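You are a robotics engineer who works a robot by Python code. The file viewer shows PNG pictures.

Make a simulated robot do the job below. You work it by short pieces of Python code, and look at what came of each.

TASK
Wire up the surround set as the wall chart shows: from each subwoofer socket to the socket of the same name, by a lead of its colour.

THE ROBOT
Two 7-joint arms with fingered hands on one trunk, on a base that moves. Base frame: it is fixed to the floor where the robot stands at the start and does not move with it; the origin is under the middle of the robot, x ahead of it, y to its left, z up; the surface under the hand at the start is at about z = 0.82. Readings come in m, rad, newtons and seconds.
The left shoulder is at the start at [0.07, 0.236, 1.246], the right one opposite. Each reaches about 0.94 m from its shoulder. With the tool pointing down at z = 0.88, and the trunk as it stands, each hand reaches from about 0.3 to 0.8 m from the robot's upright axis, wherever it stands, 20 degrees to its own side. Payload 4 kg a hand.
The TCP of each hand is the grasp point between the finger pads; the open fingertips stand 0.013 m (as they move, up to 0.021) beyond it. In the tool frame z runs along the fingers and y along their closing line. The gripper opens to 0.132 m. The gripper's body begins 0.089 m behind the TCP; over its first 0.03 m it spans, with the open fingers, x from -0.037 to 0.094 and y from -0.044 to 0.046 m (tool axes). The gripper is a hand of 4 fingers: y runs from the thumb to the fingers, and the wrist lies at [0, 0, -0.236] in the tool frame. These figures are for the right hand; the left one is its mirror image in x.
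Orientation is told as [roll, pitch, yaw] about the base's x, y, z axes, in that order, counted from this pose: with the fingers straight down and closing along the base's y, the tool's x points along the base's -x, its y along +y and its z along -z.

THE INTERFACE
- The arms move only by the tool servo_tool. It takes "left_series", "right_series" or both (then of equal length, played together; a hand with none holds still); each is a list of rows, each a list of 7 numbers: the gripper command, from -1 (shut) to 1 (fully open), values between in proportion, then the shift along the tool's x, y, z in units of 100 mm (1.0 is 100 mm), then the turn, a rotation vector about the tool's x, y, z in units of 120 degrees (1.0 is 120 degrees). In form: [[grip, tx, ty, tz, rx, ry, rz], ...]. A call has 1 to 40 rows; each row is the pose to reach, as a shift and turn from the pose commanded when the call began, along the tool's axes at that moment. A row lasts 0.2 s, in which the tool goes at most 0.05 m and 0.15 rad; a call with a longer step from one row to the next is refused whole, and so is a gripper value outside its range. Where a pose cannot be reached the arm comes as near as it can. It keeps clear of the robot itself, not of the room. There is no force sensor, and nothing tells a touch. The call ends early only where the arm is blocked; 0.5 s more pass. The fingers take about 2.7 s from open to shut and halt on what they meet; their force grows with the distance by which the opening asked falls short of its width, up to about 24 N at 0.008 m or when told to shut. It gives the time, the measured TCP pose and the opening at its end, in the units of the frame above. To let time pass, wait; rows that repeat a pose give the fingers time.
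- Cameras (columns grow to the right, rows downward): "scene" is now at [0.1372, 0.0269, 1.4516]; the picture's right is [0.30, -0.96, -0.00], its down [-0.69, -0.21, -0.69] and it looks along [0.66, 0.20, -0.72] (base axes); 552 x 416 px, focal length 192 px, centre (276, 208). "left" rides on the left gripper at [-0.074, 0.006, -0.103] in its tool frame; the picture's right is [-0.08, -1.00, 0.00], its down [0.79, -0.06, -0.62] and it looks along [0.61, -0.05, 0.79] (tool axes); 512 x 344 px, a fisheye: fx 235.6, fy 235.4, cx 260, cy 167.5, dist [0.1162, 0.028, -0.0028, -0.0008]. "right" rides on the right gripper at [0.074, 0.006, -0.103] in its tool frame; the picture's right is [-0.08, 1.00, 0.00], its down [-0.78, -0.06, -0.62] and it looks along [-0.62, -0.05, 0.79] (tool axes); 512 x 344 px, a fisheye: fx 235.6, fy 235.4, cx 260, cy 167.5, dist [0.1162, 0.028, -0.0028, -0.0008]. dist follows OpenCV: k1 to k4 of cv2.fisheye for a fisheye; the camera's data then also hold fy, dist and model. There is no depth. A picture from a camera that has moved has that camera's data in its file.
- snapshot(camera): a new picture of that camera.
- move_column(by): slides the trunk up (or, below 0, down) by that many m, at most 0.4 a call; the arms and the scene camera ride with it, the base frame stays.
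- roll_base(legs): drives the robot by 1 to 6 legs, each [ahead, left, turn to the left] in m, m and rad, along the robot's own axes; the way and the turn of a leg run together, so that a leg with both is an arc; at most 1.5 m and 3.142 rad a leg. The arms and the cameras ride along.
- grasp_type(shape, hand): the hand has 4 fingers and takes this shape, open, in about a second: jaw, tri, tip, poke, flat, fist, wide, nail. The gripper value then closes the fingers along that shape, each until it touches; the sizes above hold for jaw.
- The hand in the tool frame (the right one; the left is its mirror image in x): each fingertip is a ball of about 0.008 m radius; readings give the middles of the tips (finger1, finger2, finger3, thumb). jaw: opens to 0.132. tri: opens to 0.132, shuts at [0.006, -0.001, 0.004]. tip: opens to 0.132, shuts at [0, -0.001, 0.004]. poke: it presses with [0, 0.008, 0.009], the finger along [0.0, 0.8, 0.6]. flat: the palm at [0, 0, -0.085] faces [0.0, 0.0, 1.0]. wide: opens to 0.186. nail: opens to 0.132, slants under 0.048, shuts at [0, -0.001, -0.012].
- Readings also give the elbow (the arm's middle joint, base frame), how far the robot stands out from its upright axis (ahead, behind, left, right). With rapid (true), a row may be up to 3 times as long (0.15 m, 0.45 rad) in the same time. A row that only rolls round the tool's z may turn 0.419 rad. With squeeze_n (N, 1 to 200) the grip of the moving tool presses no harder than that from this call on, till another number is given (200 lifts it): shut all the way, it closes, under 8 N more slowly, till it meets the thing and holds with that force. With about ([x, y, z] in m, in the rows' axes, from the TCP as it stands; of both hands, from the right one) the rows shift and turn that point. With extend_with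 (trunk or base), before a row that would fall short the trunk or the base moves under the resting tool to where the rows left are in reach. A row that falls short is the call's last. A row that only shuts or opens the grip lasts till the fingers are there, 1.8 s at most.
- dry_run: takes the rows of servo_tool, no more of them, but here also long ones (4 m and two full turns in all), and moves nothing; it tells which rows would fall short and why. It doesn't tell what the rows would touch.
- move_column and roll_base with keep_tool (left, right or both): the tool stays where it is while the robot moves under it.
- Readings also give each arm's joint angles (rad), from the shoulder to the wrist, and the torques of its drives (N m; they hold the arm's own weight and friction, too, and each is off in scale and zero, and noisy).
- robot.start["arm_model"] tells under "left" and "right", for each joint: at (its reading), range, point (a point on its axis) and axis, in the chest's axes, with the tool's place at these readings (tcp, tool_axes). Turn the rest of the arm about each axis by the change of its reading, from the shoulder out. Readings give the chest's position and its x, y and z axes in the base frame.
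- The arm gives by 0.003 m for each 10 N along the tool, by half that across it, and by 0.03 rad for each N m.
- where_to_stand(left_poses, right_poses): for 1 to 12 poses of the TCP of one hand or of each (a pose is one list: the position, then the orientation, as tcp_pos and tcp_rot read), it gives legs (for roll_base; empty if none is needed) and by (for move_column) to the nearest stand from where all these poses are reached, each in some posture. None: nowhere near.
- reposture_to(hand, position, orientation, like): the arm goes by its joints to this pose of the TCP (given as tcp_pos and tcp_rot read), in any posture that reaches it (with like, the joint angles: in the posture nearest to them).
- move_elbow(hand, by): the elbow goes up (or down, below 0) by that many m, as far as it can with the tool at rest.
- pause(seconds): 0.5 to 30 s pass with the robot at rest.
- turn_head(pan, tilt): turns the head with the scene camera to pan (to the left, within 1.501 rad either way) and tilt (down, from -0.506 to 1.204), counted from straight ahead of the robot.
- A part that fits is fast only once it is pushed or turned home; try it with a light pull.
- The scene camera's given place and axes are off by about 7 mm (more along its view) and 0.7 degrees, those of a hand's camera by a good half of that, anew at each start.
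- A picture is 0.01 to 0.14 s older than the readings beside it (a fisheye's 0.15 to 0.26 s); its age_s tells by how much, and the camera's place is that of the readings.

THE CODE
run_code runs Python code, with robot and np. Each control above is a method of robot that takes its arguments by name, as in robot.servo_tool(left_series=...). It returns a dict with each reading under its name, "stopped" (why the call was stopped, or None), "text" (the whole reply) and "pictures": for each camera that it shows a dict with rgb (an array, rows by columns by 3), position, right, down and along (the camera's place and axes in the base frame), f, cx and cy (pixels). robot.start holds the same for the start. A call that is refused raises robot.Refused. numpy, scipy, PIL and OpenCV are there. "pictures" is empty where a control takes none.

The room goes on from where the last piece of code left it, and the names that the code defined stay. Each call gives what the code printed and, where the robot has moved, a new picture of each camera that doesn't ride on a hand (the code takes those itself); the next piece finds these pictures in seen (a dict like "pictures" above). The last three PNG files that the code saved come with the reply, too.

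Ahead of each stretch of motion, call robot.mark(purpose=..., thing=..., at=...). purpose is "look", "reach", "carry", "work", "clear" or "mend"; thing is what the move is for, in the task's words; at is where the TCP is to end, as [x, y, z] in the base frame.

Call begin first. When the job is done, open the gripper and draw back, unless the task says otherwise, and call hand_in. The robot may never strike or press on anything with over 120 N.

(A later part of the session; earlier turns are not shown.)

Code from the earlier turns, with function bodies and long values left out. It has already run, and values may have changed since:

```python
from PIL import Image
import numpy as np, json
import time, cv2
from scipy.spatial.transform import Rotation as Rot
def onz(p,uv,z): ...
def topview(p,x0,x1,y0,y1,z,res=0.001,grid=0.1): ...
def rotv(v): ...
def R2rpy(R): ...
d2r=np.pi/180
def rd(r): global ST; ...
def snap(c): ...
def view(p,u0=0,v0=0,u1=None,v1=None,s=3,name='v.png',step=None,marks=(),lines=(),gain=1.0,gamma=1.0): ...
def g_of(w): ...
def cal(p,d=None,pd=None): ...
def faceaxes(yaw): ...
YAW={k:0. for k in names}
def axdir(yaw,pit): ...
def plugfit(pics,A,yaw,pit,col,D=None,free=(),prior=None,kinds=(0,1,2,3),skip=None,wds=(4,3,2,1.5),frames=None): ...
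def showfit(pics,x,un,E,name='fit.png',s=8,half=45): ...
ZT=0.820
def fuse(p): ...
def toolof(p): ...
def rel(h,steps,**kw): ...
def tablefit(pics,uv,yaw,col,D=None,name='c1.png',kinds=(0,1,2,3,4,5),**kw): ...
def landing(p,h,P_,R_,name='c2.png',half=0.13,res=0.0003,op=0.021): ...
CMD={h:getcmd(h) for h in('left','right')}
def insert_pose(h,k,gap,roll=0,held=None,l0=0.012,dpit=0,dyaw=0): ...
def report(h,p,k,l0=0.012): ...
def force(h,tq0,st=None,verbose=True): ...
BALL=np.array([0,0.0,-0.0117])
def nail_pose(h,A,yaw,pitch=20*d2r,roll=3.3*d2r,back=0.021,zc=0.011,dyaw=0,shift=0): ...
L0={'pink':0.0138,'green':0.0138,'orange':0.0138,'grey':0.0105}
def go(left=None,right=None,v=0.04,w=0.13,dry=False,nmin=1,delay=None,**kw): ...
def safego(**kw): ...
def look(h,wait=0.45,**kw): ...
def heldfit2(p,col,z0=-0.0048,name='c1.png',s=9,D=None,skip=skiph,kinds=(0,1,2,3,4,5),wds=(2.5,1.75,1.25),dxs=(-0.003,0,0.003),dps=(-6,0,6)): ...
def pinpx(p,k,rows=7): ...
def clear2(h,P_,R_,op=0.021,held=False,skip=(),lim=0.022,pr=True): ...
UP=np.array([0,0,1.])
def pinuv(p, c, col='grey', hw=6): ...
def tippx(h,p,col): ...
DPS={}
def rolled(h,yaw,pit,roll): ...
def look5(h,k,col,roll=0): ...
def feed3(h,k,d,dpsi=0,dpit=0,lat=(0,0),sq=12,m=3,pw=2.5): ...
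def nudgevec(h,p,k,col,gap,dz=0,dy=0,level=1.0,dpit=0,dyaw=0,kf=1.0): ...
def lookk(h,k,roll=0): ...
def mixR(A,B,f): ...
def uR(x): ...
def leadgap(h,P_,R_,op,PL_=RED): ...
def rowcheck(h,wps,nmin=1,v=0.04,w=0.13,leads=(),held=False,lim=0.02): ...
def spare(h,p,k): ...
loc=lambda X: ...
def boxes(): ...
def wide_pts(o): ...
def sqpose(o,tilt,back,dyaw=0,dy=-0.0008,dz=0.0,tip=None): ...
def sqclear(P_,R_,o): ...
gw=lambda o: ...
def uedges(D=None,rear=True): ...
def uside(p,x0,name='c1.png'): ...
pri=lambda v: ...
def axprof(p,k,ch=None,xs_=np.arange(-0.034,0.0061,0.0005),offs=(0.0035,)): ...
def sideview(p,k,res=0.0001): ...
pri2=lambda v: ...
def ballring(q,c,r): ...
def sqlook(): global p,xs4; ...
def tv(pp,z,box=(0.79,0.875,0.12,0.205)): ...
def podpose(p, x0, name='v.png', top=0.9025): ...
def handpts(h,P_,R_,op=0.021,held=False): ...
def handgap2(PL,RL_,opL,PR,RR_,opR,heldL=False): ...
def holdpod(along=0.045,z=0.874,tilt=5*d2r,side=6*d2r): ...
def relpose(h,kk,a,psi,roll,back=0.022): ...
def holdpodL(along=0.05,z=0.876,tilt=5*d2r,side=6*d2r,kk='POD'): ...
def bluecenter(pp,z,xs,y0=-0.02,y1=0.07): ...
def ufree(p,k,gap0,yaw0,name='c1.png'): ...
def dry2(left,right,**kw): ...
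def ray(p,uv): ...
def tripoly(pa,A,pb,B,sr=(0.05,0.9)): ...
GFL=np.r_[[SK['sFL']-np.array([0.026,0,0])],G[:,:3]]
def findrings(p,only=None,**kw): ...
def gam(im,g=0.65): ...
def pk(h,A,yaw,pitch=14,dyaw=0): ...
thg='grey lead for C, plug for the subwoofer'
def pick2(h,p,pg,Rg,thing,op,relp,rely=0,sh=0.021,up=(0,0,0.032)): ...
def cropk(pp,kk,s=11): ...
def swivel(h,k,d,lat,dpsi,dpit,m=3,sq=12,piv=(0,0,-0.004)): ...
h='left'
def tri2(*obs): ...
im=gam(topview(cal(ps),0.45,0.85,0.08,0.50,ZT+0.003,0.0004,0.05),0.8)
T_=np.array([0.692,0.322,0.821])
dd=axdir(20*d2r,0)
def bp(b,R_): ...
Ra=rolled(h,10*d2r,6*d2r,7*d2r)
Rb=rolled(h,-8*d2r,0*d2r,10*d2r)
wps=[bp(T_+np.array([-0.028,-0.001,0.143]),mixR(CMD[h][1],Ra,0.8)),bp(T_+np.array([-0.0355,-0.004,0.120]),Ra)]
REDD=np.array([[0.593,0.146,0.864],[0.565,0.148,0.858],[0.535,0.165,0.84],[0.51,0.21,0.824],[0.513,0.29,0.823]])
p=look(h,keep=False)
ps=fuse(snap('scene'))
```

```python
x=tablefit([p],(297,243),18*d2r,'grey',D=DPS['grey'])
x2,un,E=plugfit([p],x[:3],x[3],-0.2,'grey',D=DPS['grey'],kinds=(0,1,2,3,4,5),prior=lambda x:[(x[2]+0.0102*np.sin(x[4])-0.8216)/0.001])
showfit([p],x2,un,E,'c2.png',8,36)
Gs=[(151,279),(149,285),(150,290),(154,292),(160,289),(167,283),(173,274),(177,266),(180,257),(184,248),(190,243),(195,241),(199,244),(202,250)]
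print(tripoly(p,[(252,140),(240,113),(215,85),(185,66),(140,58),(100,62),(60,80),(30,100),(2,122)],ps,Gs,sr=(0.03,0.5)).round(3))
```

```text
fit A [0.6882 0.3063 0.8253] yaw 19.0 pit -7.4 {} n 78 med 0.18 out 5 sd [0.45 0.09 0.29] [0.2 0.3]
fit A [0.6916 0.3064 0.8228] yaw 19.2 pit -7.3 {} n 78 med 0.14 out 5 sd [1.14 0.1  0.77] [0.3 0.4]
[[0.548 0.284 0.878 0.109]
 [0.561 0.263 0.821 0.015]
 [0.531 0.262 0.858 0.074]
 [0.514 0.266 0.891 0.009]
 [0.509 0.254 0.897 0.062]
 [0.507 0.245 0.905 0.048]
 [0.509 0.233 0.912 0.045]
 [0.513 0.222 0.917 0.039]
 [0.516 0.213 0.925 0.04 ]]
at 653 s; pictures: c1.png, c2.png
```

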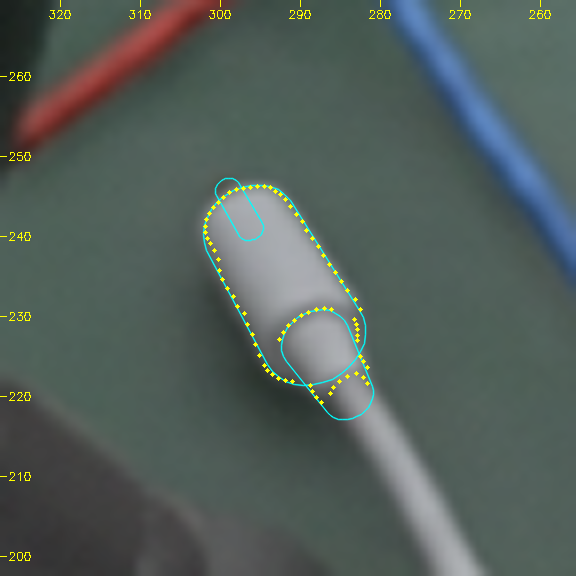

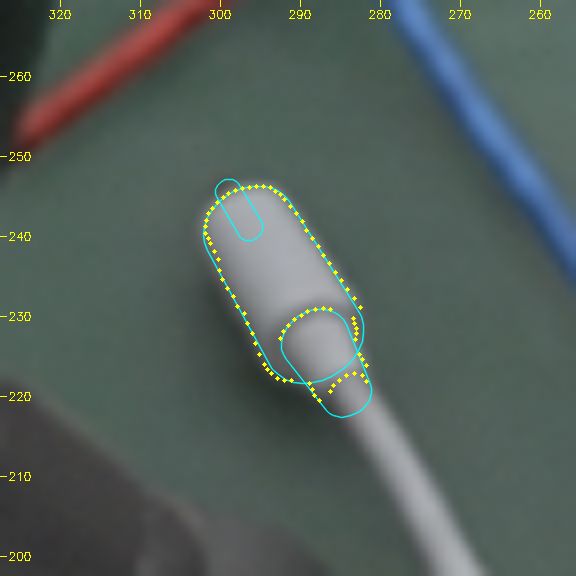

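```python
g=g_of(0.022); c0=CMD[h][0]
robot.mark(purpose='mend',thing=thg,at=[float(a) for a in c0+np.array([0.012,0.06,0.022])])
rv=np.array([1.,0,0])*(10*d2r)
print(Rot.from_matrix(rolled(h,-8*d2r,0,0)@CMD[h][1].T).as_rotvec())
rv=Rot.from_matrix(rolled(h,0*d2r,6*d2r,0)@CMD[h][1].T).as_rotvec()
rel(h,[(g,(0,0,0)),(g,(0,0,0)),(g,(0,0.003,0.008),rv*0.1),(g,(0.003,0.02,0.018),rv*0.4),(g,(0.008,0.043,0.022),rv*0.75),(g,(0.012,0.06,0.022),rv)],squeeze_n=12)
print(ST['left_fingertips']); time.sleep(0.6)
p=look(h,keep=False); ps=fuse(snap('scene'))
view(p,s=2,name='c2.png',gamma=0.75); view(ps,70,190,260,335,s=6,name='v.png',gamma=0.75)
```

```text
[ 1.72834383e-01 -2.42902884e-02  5.49222028e-17]
left 6 rows; err mm [ 0.2 -1.   0. ] mrad [ 2. -2.  2.] open 0.0227 tq [16.16, -2.25, 7.78, 1.58, 0.34, -0.07, -0.1] stopped None
[[-0.0227, 0.1022, -0.0121], [-0.0001, 0.0195, -0.0112], [0.0227, 0.1026, -0.0121], [0.0008, -0.0203, -0.0121]]
pic 413 pd [-0.  -0.4 -0.2 -1.6  0.3 -0.4] {'FL': [-0.1, -0.5], 'sBASS': [-0.0, 0.2], 'sDC': [-0.1, 0.1], 'sREAR': [-0.0, -0.1]}
at 655 s; pictures: scene, c2.png, v.png
```

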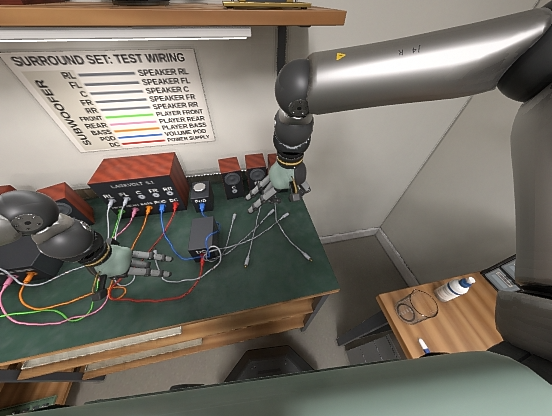

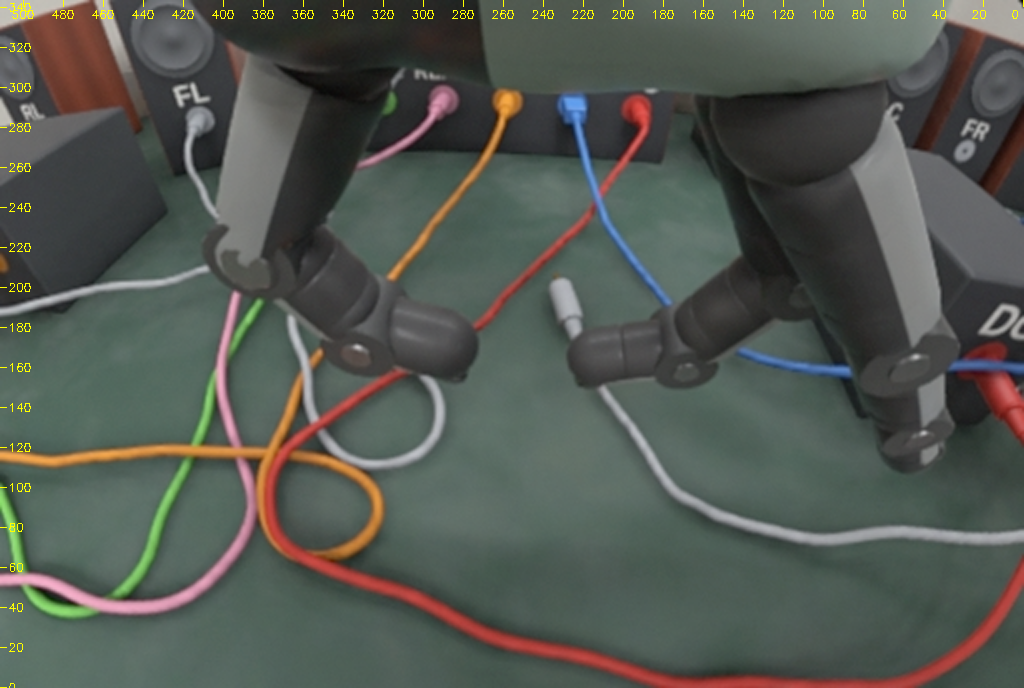

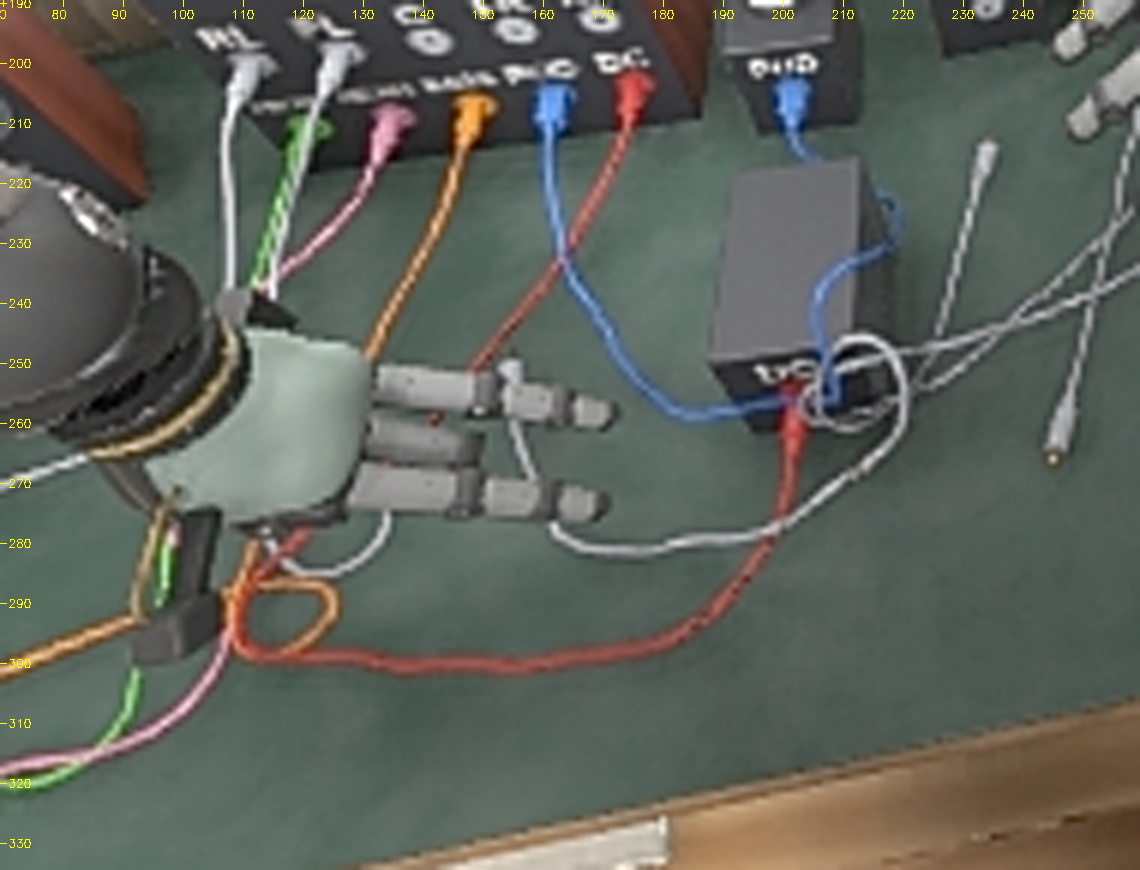

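```python
x=tablefit([p],(232,201),19*d2r,'grey',D=DPS['grey'])
BLU=np.array([[0.822,0.309,0.863],[0.775,0.302,0.849],[0.745,0.293,0.838],[0.716,0.281,0.829],[0.693,0.268,0.823],[0.66,0.247,0.824],[0.632,0.222,0.838],[0.618,0.195,0.853],[0.61,0.16,0.868]])
RED2=np.array([[0.82,0.264,0.86],[0.802,0.28,0.842],[0.771,0.3,0.828],[0.735,0.319,0.824],[0.702,0.339,0.8225],[0.665,0.358,0.8225],[0.62,0.395,0.8225]])
pg,Rg=nail_pose(h,x[:3],x[3],14*d2r,3.8*d2r,back=0.0225,zc=0.0107,dyaw=-5.5*d2r)
landing(p,h,pg,Rg,op=0.02); print(leadgap(h,pg,Rg,0.02,BLU),leadgap(h,pg,Rg,0.02,RED2)); clear2(h,pg,Rg,0.02)
```

```text
fit A [0.6895 0.3201 0.8256] yaw 12.6 pit 3.2 {} n 68 med 0.14 out 7 sd [0.44 0.09 0.29] [0.3 0.5]
bottoms mm: th 0.1  thD 7.0  thP 30.0  f2 2.6  f2D 11.4  f2P 37.4  f1 3.6  f1D 14.1  f3 14.7  f3D 25.2  f3P 49.9  f3K 84.6  cam 61.3  
(np.float64(4.9), 'f1D') (np.float64(3.2), 'thD')
clear table th 0
at 655 s; pictures: c1.png, c2.png
```

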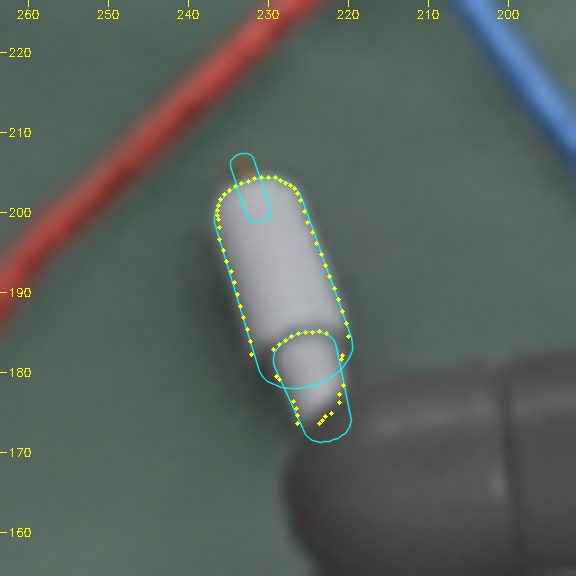

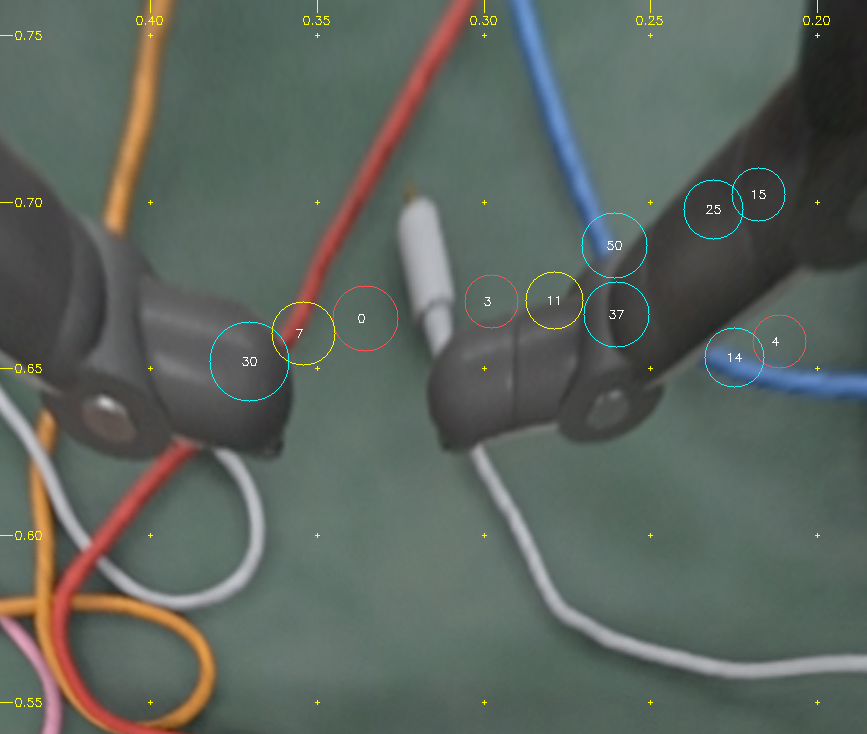

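```python
pre=pg+np.array([-0.004,0,0.032])
wps=[(CMD[h][0]*0.5+pre*0.5+UP*0.008,mixR(CMD[h][1],Rg,0.5),g_of(0.02)),(pre,Rg)]
rowcheck(h,wps,leads=[BLU],lim=0.02)
robot.mark(purpose='reach',thing=thg,at=[float(a) for a in pg])
safego(left=wps)
p=look(h,keep=False)
x=tablefit([p],x[:3],x[3],'grey',D=DPS['grey'])
pg,Rg=nail_pose(h,x[:3],x[3],14*d2r,3.8*d2r,back=0.0225,zc=0.0107,dyaw=-5.5*d2r)
landing(p,h,pg,Rg,op=0.02)
```

```text
left 4 rows {'lead0': (20.2, 'f1', 2)}
4 rows; every row is in reach
left
left 4 rows; err mm [-0.5  0.1  2.2] mrad [-1.  5.  1.] open 0.0188 tq [19.38, -1.49, 8.32, 2.06, 0.71, -0.13, -0.14] stopped None
pic 415 pd [-0.8  0.2 -0.3  0.1  0.9  1.4] {'FL': [0.5, -0.1], 'sBASS': [0.0, -0.1], 'sDC': [-0.1, -0.1], 'sPOD': [-0.0, -0.1], 'sREAR': [-0.0, 0.1]}
fit A [0.6892 0.3208 0.8257] yaw 12.6 pit 2.0 {} n 75 med 0.15 out 1 sd [0.34 0.07 0.26] [0.1 0.4]
bottoms mm: th 0.1  thD 7.0  thP 30.0  f2 2.6  f2D 11.4  f2P 37.4  f1 3.6  f1D 14.1  f3 14.7  f3D 25.2  f3P 49.9  f3K 84.6  cam 61.3
at 656 s; pictures: scene, c1.png, c2.png
```

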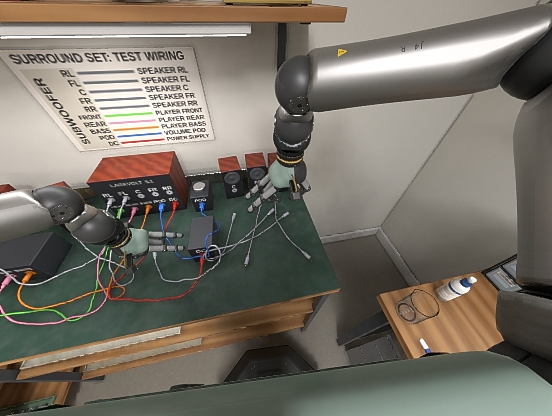

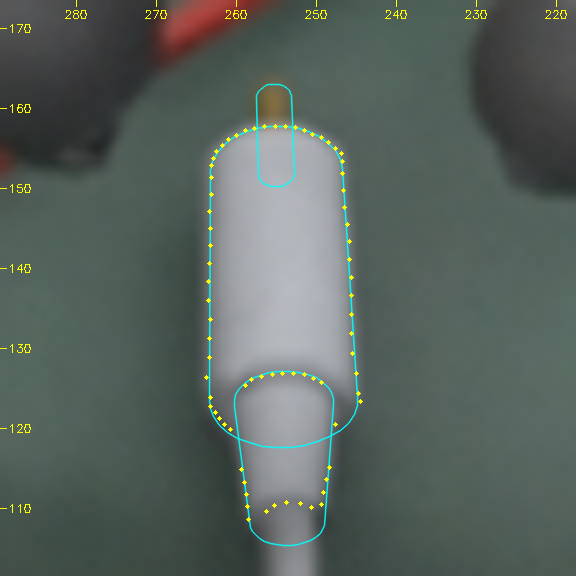

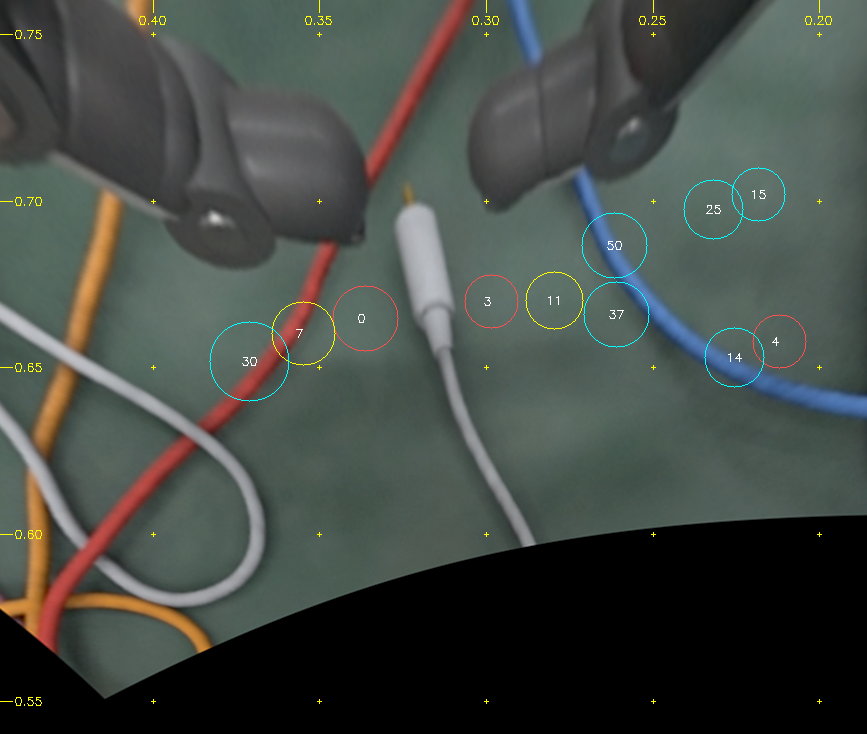

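```python
p,ok=pick2(h,p,pg,Rg,thg,0.020,14,rely=0,sh=0.0225,up=(0.012,0.003,0.032))
print(ok,ST['left_opening'],ST['left_fingertips'])
```

```text
left grab: err [0.7 0.6 0.3] open 0.006 stopped None [[-0.0225, 0.095, -0.0052], [0.0003, 0.0093, -0.0113], [0.0235, 0.0896, -0.0017], [0.0002, -0.014, -0.0122]]
left 3 rows; err mm [ 0.6 -1.   0.8] mrad [-4.  3.  1.] open 0.0061 tq [20.03, -1.58, 8.43, 1.35, 0.51, -0.13, -0.09] stopped None
pic 416 pd [-1.2 -0.3  0.1 -0.3  0.2  0.9] {'FL': [0.7, -0.2], 'sBASS': [-0.0, -0.1], 'sDC': [-0.2, 0.1], 'sPOD': [-0.2, -0.1], 'sREAR': [0.0, 0.1]}
held: score 37 of 50; in tool [21.4 -3.4 -1.7] rel pitch 8.2 yaw -4.6 axis at x=0 [ 0.  -1.7 -4.7]
True 0.0061 [[-0.0227, 0.0918, -0.0029], [0.0003, 0.0093, -0.0113], [0.0231, 0.0879, -0.0008], [0.0002, -0.014, -0.0122]]
at 660 s; pictures: scene, c2.png
```

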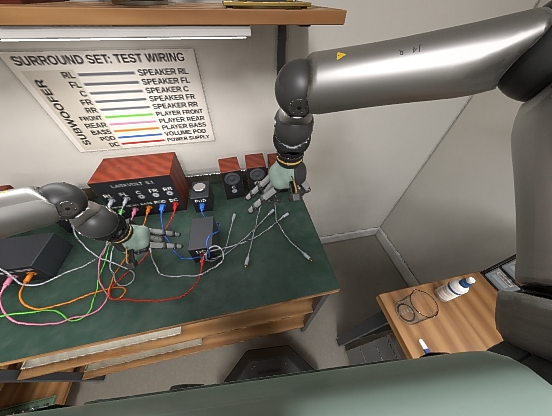

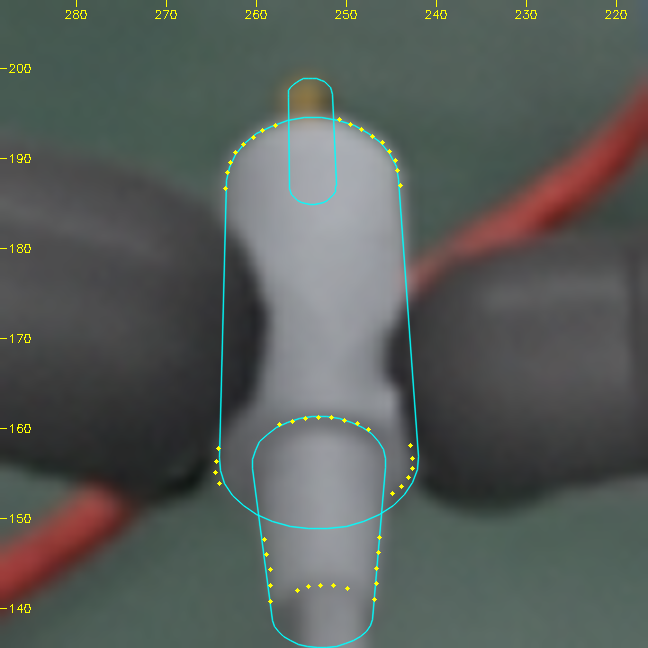

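```python
k='sC'
Pp,Rp=insert_pose(h,k,0.008,roll=-2*d2r,l0=L0['grey']); print(Pp,R2rpy(Rp)/d2r); clear2(h,Pp,Rp,0.006,True)
Rm=rotv([0,0,12*d2r])@rotv([0,-6*d2r,0])@Rp
wps=[(np.array([0.725,0.335,0.915]),mixR(CMD[h][1],Rm,0.6)),(np.array([0.795,0.36,0.945]),Rm)]
rowcheck(h,wps,held=True,leads=[GFL],lim=0.025)
robot.mark(purpose='carry',thing=thg,at=[float(a) for a in Pp])
safego(left=wps,v=0.02,squeeze_n=8)
p=look(h,keep=False); heldfit2(p,'grey',name='c2.png',D=DPS['grey']); print(ST['left_opening'],ST['left_fingertips'])
ps=fuse(snap('scene')); view(ps,70,160,260,305,s=6,name='v.png',gamma=0.75)
```

```text
[0.83300138 0.36065547 0.91954479] [ -2.34106996   7.97065826 175.30741937]
clear plug sFL thD 14 | sBASS f3 17
left 6 rows {'lead0': (45.7, 'thD', 5)}
10 rows; every row is in reach
left
left 10 rows; err mm [ 0.4  0.6 -0.4] mrad [ 4. -2. -5.] open 0.0055 tq [25.74, -2.52, 8.18, -1.5, 0.33, -0.23, -0.08] stopped None
pic 417 pd [-1.  -0.3  0.5 -0.2  0.4  1.4] {'FL': [0.6, -0.4], 'sC': [-0.1, 0.1], 'sDC': [-0.1, -0.0]}
held: score 40 of 53; in tool [21.  -3.1 -2.7] rel pitch 5.9 yaw -3.7 axis at x=0 [ 0.  -1.8 -4.9]
0.0055 [[-0.0232, 0.082, 0.0014], [0.0006, 0.0095, -0.0109], [0.0231, 0.084, 0.0023], [-0.0003, -0.0138, -0.0131]]
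at 663 s; pictures: scene, c2.png, v.png
```

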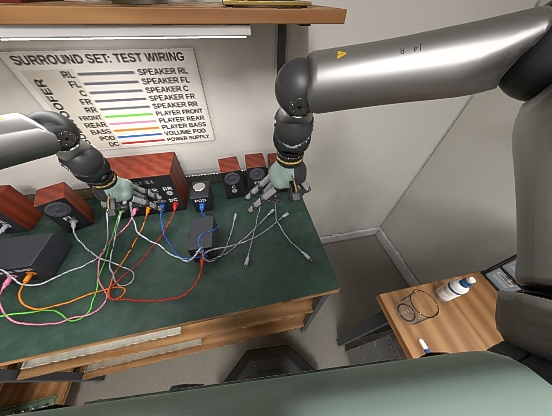

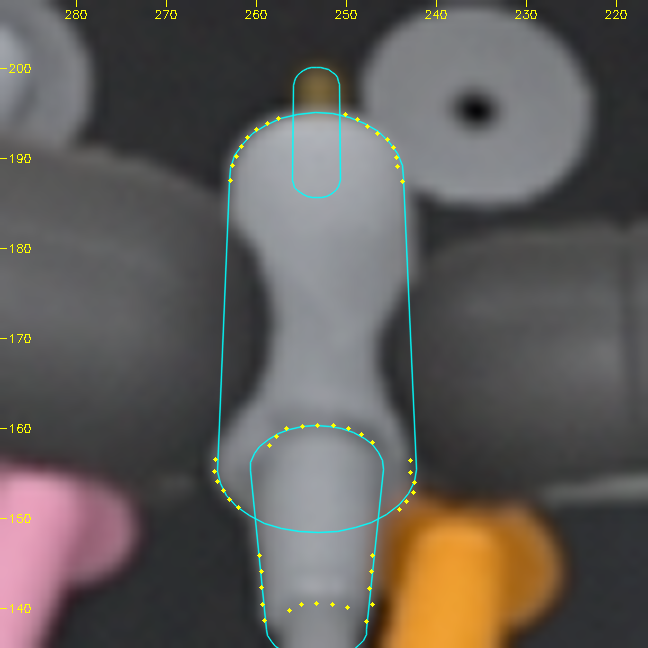

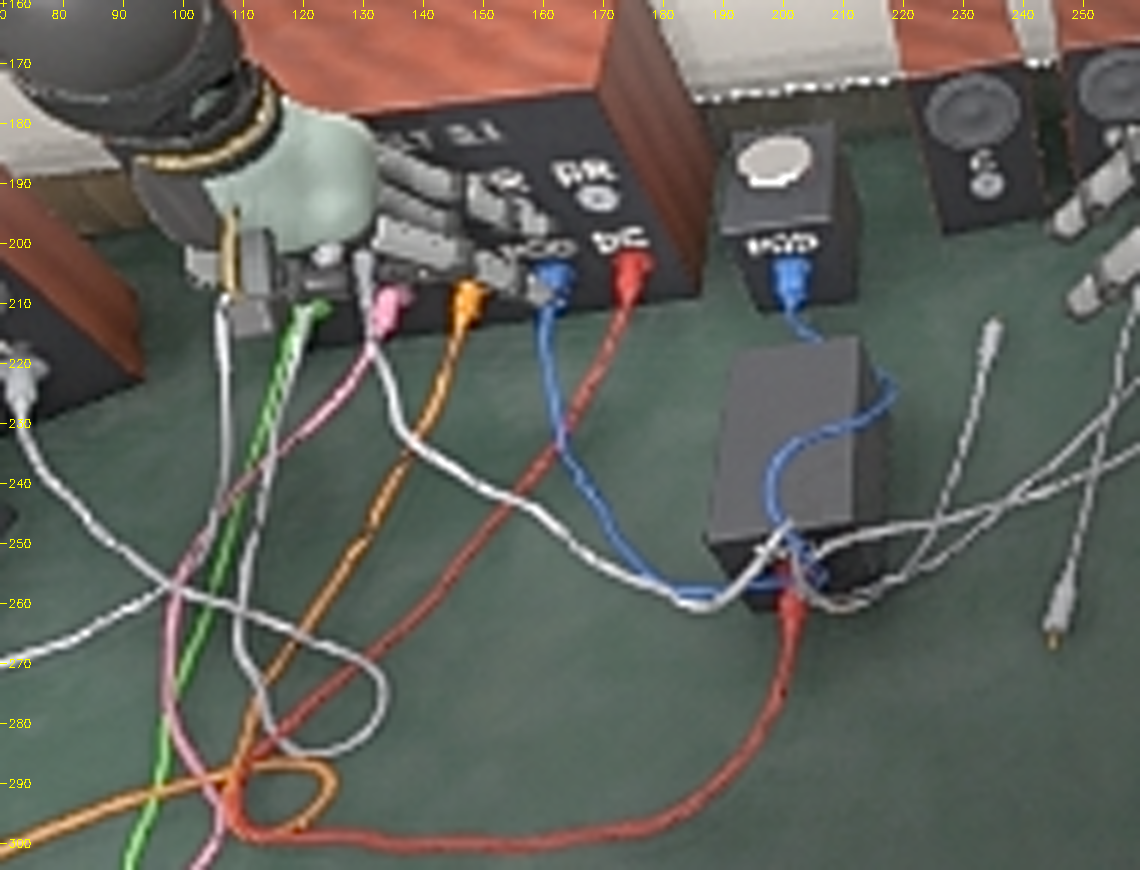

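```python
Pp,Rp=insert_pose(h,k,0.008,roll=-2*d2r,l0=L0['grey']); print(Pp,R2rpy(Rp)/d2r); clear2(h,Pp,Rp,0.006,True)
wps=[(Pp-axdir(YAW[k],0)*0.014+UP*0.004,mixR(CMD[h][1],Rp,0.8)),(Pp,Rp)]
rowcheck(h,wps,held=True,leads=[GFL],lim=0.025)
safego(left=wps,v=0.02,squeeze_n=8)
p=lookk(h,k,-2*d2r); heldfit2(p,'grey',name='c1.png',D=DPS['grey']); report(h,p,k,L0['grey']); print(ST['left_opening']); spare(h,p,k)
```

```text
[0.83335879 0.3606012  0.91937281] [ -2.19678586   5.71058417 176.25601601]
clear plug sFL thD 14 | sBASS f3 15
left 4 rows {'lead0': (15.6, 'thD', 3), 'plug sFL': (14.0, 'thD', 3), 'sBASS': (15.0, 'f3', 3)}
4 rows; every row is in reach
left
left 4 rows; err mm [2.  1.1 1. ] mrad [-4.  1. -1.] open 0.0054 tq [28.83, -1.65, 6.79, -3.41, 0.41, -0.1, -0.11] stopped None
pic 419 ring [252.5 205.4] n 60 others ['FL', 'sDC', 'sFR'] pd [-1.8 -0.5  0.2 -0.5  1.6  1.9] dist 158.2 by size 159.1
held: score 27 of 49; in tool [20.5 -2.8 -3. ] rel pitch 4.9 yaw -3.2 axis at x=0 [ 0.  -1.6 -4.7]
tip - socket mm: depth -9.1 left 0.2 up 1.0 | axis yaw -0.4 pitch 0.8
0.0054
spare tips [[-23.2, 82.0, 1.4], [23.1, 84.0, 2.3]] front gap mm [59.3 13.3] world [[0.805, 0.281, 0.914], [0.851, 0.276, 0.917]]
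at 664 s; pictures: scene, c1.png
```

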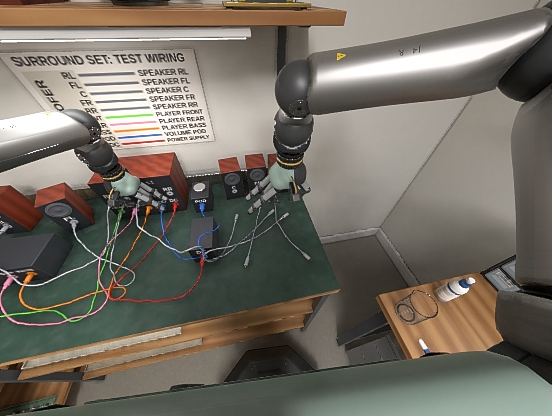

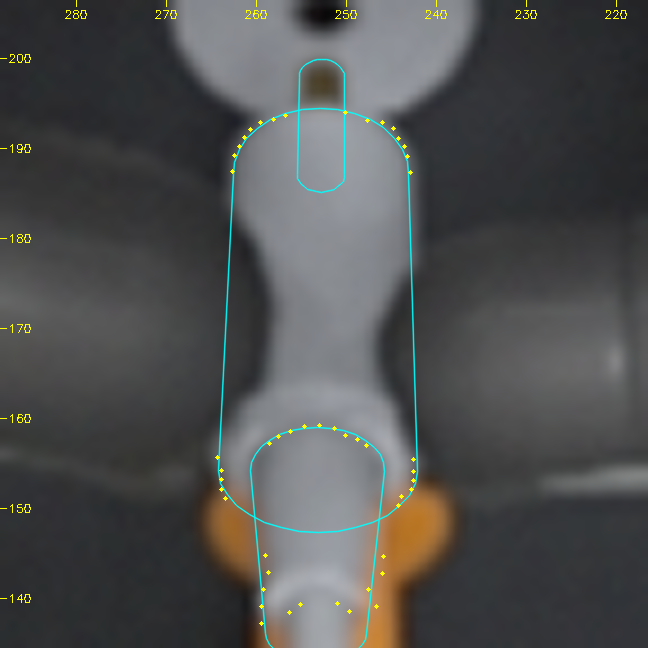

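```python
robot.mark(purpose='work',thing=thg,at=[float(a) for a in insert_pose(h,k,-0.005,roll=-2*d2r,l0=L0['grey'])[0]])
sh,rv=nudgevec(h,p,k,'grey',0.001,dz=0.0002,dyaw=-1.0*d2r,dpit=0.5*d2r)
rel(h,[(-1,sh*0.55,rv*0.55),(-1,sh,rv)],squeeze_n=10)
p=look5(h,k,'grey',-2*d2r); pinpx(p,k); print(tippx(h,p,'grey'),pinuv(p,tippx(h,p,'grey'))); spare(h,p,k)
```

```text
nudge [ 8.   0.1 -0.7] [ 0.   0.3 -0.6]
left 2 rows; err mm [0.3 0.4 0.3] mrad [-3. -2.  1.] open 0.0044 tq [30.41, -1.49, 6.71, -2.85, 0.34, -0.05, -0.07] stopped None
pic 420 ring [252.8 200.3] n 60 others ['sDC', 'sREAR'] pd [-0.9 -0.5 -0.2 -0.5  0.7 -0.9] dist 150.7 by size 152.5
tip - socket mm: depth -1.2 left -0.0 up -1.0 | axis yaw -1.1 pitch 0.7
hole [252.8 200.3] cols from 259
204 [89 89 90 89 90 88 87 91 92 94 95 97 99]
203 [ 91  92  92  87  80  76  73  78  82  88  94  98 102]
202 [ 93  92  87  75  57  41  36  42  51  70  87  97 102]
201 [ 92  89  79  56  29  12  12  17  27  51  79  97 104]
200 [ 91  88  75  46  18  12  26  31  32  48  76  97 104]
199 [ 90  89  78  55  30  26  41  48  45  50  76  98 104]
198 [ 91  92  87  71  53  45  48  52  47  49  75  99 105]
197 [ 90  91  91  84  74  61  53  51  47  48  77  99 107]
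196 [ 89  91  90  88  84  74  61  59  55  54  77 100 106]
195 [ 88  90  89  88  89  89  86  88  86  78  88 103 109]
[252.79478704 197.99251154] [251.92 198.3    9.48]
spare tips [[-23.2, 82.0, 1.4], [23.1, 84.0, 2.3]] front gap mm [52.3  6.4] world [[0.812, 0.281, 0.912], [0.858, 0.276, 0.915]]
at 665 s; pictures: scene, c2.png
```

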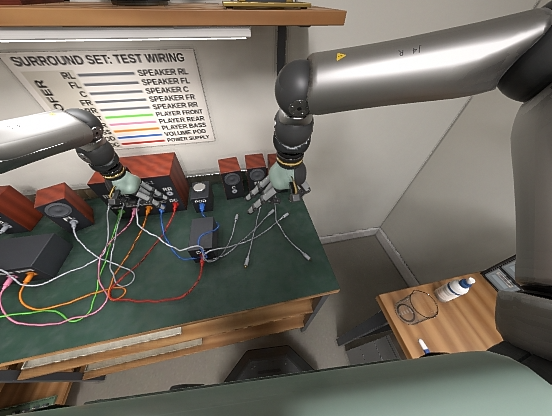

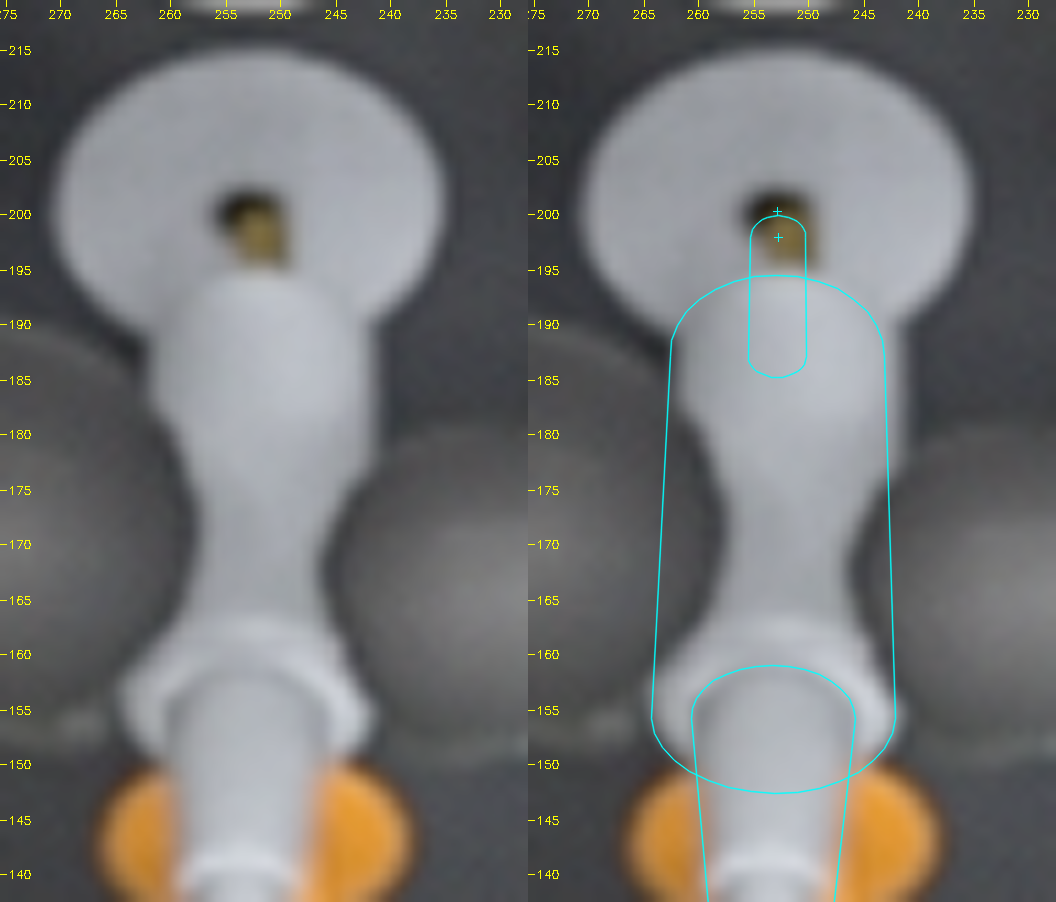

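```python
n,e1,e2=faceaxes(YAW[k]); tq0=ST['left_joint torques']
d=n*0.0008+e1*0.0007+e2*0.0007
rel(h,[(-1,d)],squeeze_n=10)
p=look5(h,k,'grey',-2*d2r); pinpx(p,k); print(tippx(h,p,'grey'),pinuv(p,tippx(h,p,'grey'))); force(h,tq0)
```

```text
left 1 rows; err mm [0.3 1.2 0.1] mrad [-3. -4.  1.] open 0.0044 tq [29.25, -1.45, 6.72, -3.49, 0.28, 0.11, -0.13] stopped None
pic 421 ring [250.9 197.3] n 60 others ['sDC', 'sREAR'] pd [-0.6 -0.4  0.1 -0.3  0.3 -0.7] dist 150.4 by size 152.0
tip - socket mm: depth 0.3 left 1.2 up 0.3 | axis yaw -1.1 pitch 0.8
hole [250.9 197.3] cols from 257
201 [81 82 83 83 81 77 75 77 80 83 85 87 90]
200 [80 82 80 76 67 60 60 62 71 79 84 89 91]
199 [78 77 75 65 51 46 45 46 54 65 81 89 92]
198 [76 74 65 51 44 43 41 39 36 50 73 87 94]
197 [75 70 57 43 41 44 45 40 28 42 68 87 93]
196 [74 68 58 50 51 53 53 45 37 49 74 90 94]
195 [74 73 72 72 74 77 77 69 67 75 88 95 95]
194 [ 76  83  89  95  98 102 104 101  98  98  98  97  96]
193 [ 84  93  99 102 106 110 112 112 111 110 106  99  95]
192 [ 88  94  99 104 106 110 112 112 112 111 108 104  97]
[252.79313654 197.98957769] [251.25 197.49   7.51]
force on world N [-0.3 -0.3 -0.7] res [-0.63  0.11  0.14 -0.88  0.    0.06 -0.06]
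at 666 s; pictures: scene, c2.png
```

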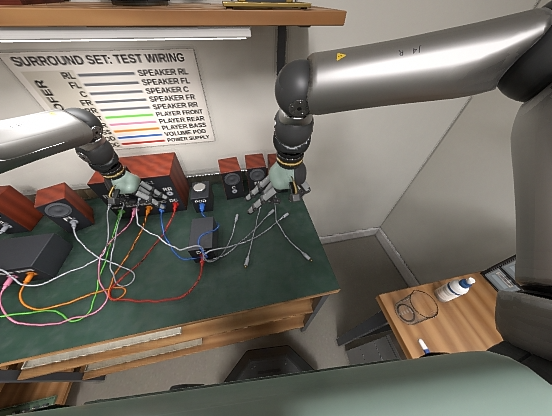

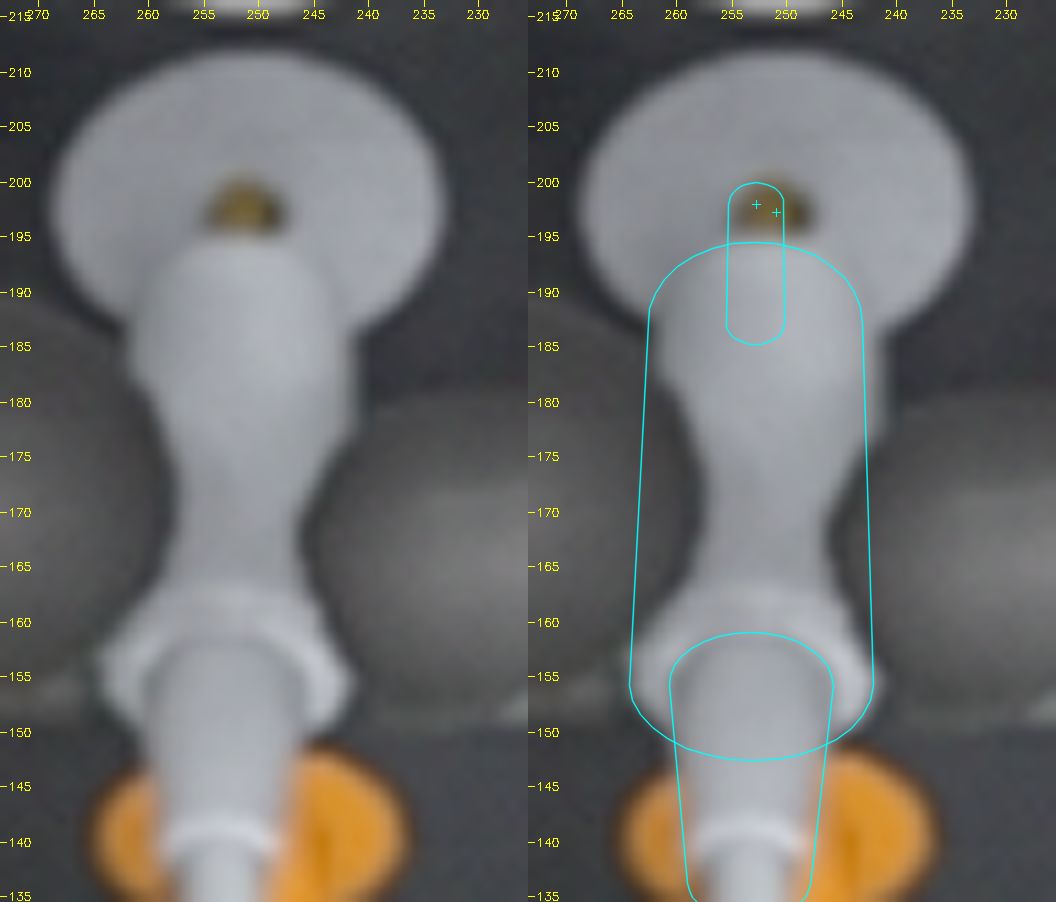

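```python
P0=toolof(p)[0]
feed3(h,k,0.0032,lat=(-0.0003,-0.0007),sq=10,m=3)
p=look5(h,k,'grey',-2*d2r); pinpx(p,k); force(h,tq0); print('travel',((toolof(p)[0]-P0)*1000).round(1)); spare(h,p,k)
```

```text
left 3 rows; err mm [-0.7  0.1 -0.9] mrad [-3. -2.  3.] open 0.0043 tq [30.66, -2.0, 6.88, -3.91, 0.87, 0.0, -0.18] stopped None
pic 422 ring [251.9 197.3] n 60 others ['sDC', 'sREAR'] pd [-1.  -0.3 -0.2 -0.2  0.7 -0.7] dist 148.9 by size 151.0
tip - socket mm: depth 1.4 left 0.5 up -0.6 | axis yaw -1.0 pitch 0.7
hole [251.9 197.3] cols from 258
201 [87 87 87 89 91 88 88 87 88 90 91 93 93]
200 [84 86 85 83 80 73 70 73 77 83 88 93 93]
199 [85 85 79 68 56 50 53 53 56 67 83 94 97]
198 [87 83 73 56 38 35 43 39 37 52 76 92 98]
197 [87 81 66 51 40 38 44 42 38 49 71 88 98]
196 [85 80 69 54 41 40 44 45 47 57 76 93 99]
195 [ 85  83  77  68  59  59  59  61  66  75  89  98 101]
194 [ 83  85  91  93  95  96  97  98  99 100 101 101 103]
193 [ 83  92  99 106 112 114 116 117 117 116 112 108 104]
192 [ 87  94 103 108 113 116 119 121 122 120 119 115 109]
force on world N [ 1.6 -0.5 -0.2] res [-0.14  0.03 -0.34 -0.98  0.02  0.09 -0.11]
travel [ 1.1 -0.7 -0.9]
spare tips [[-23.2, 82.0, 1.4], [23.1, 84.0, 2.3]] front gap mm [49.5  3.6] world [[0.815, 0.282, 0.912], [0.861, 0.276, 0.916]]
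at 667 s; pictures: scene, c2.png
```

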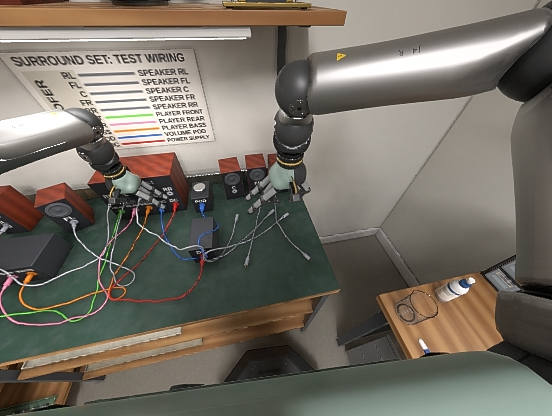

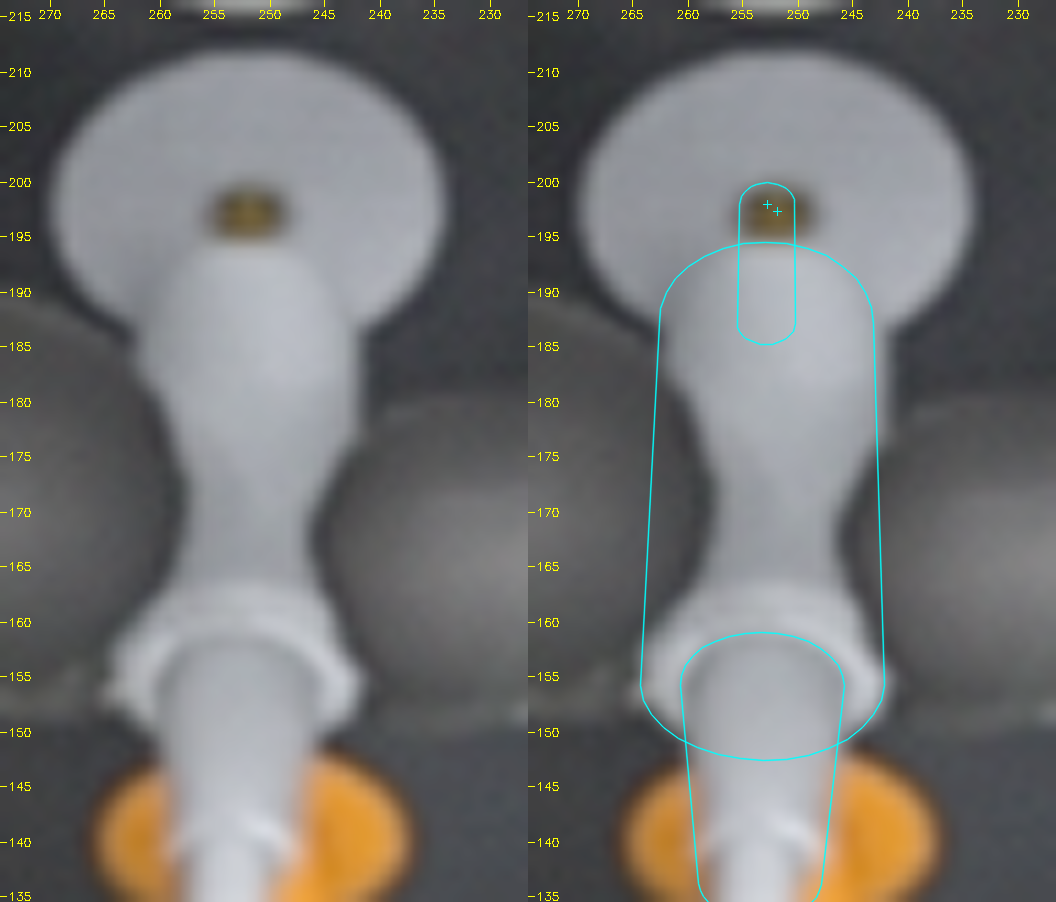

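```python
feed3(h,k,0.0035,lat=(0,0.0002),dpsi=0.8*d2r,sq=10,m=3)
p=look5(h,k,'grey',-2*d2r); pinpx(p,k); force(h,tq0); print('travel',((toolof(p)[0]-P0)*1000).round(1)); spare(h,p,k)
```

```text
left 3 rows; err mm [-2.  -0.1 -0. ] mrad [ 1. -1.  3.] open 0.004 tq [31.76, -2.34, 7.22, -4.32, 1.52, -0.13, -0.21] stopped None
pic 423 ring [251.9 194.8] n 60 others ['sDC', 'sREAR', 'sRL'] pd [-1.2  0.6  0.   1.2  0.7 -0.3] dist 147.0 by size 148.9
tip - socket mm: depth 4.0 left 0.4 up -0.6 | axis yaw -1.7 pitch 0.6
hole [251.9 194.8] cols from 258
198 [73 73 74 72 70 66 66 69 74 79 81 82 81]
197 [70 71 70 65 57 51 52 53 58 67 75 82 82]
196 [73 71 66 52 36 29 32 30 32 46 67 80 82]
195 [71 68 61 48 39 39 42 40 37 42 60 76 80]
194 [70 68 69 70 70 71 73 74 72 64 68 76 82]
193 [73 75 82 89 90 92 95 96 95 90 88 86 85]
192 [ 75  80  87  92  95  99 100 103 103 101 100  96  93]
191 [ 77  82  88  92  94  98  99 101 103 104 104 100  96]
190 [ 79  83  86  90  94  96  98 100 103 104 104 102  99]
189 [ 78  82  86  90  94  96  98 102 103 104 105 102  99]
force on world N [ 3.8 -0.7  0. ] res [ 0.12  0.19 -0.61 -1.05  0.03  0.11 -0.14]
travel [ 3.6 -0.4 -0.9]
spare tips [[-23.2, 82.0, 1.4], [23.1, 84.0, 2.3]] front gap mm [48.   2.2] world [[0.816, 0.282, 0.912], [0.862, 0.277, 0.915]]
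at 667 s; pictures: scene, c2.png
```

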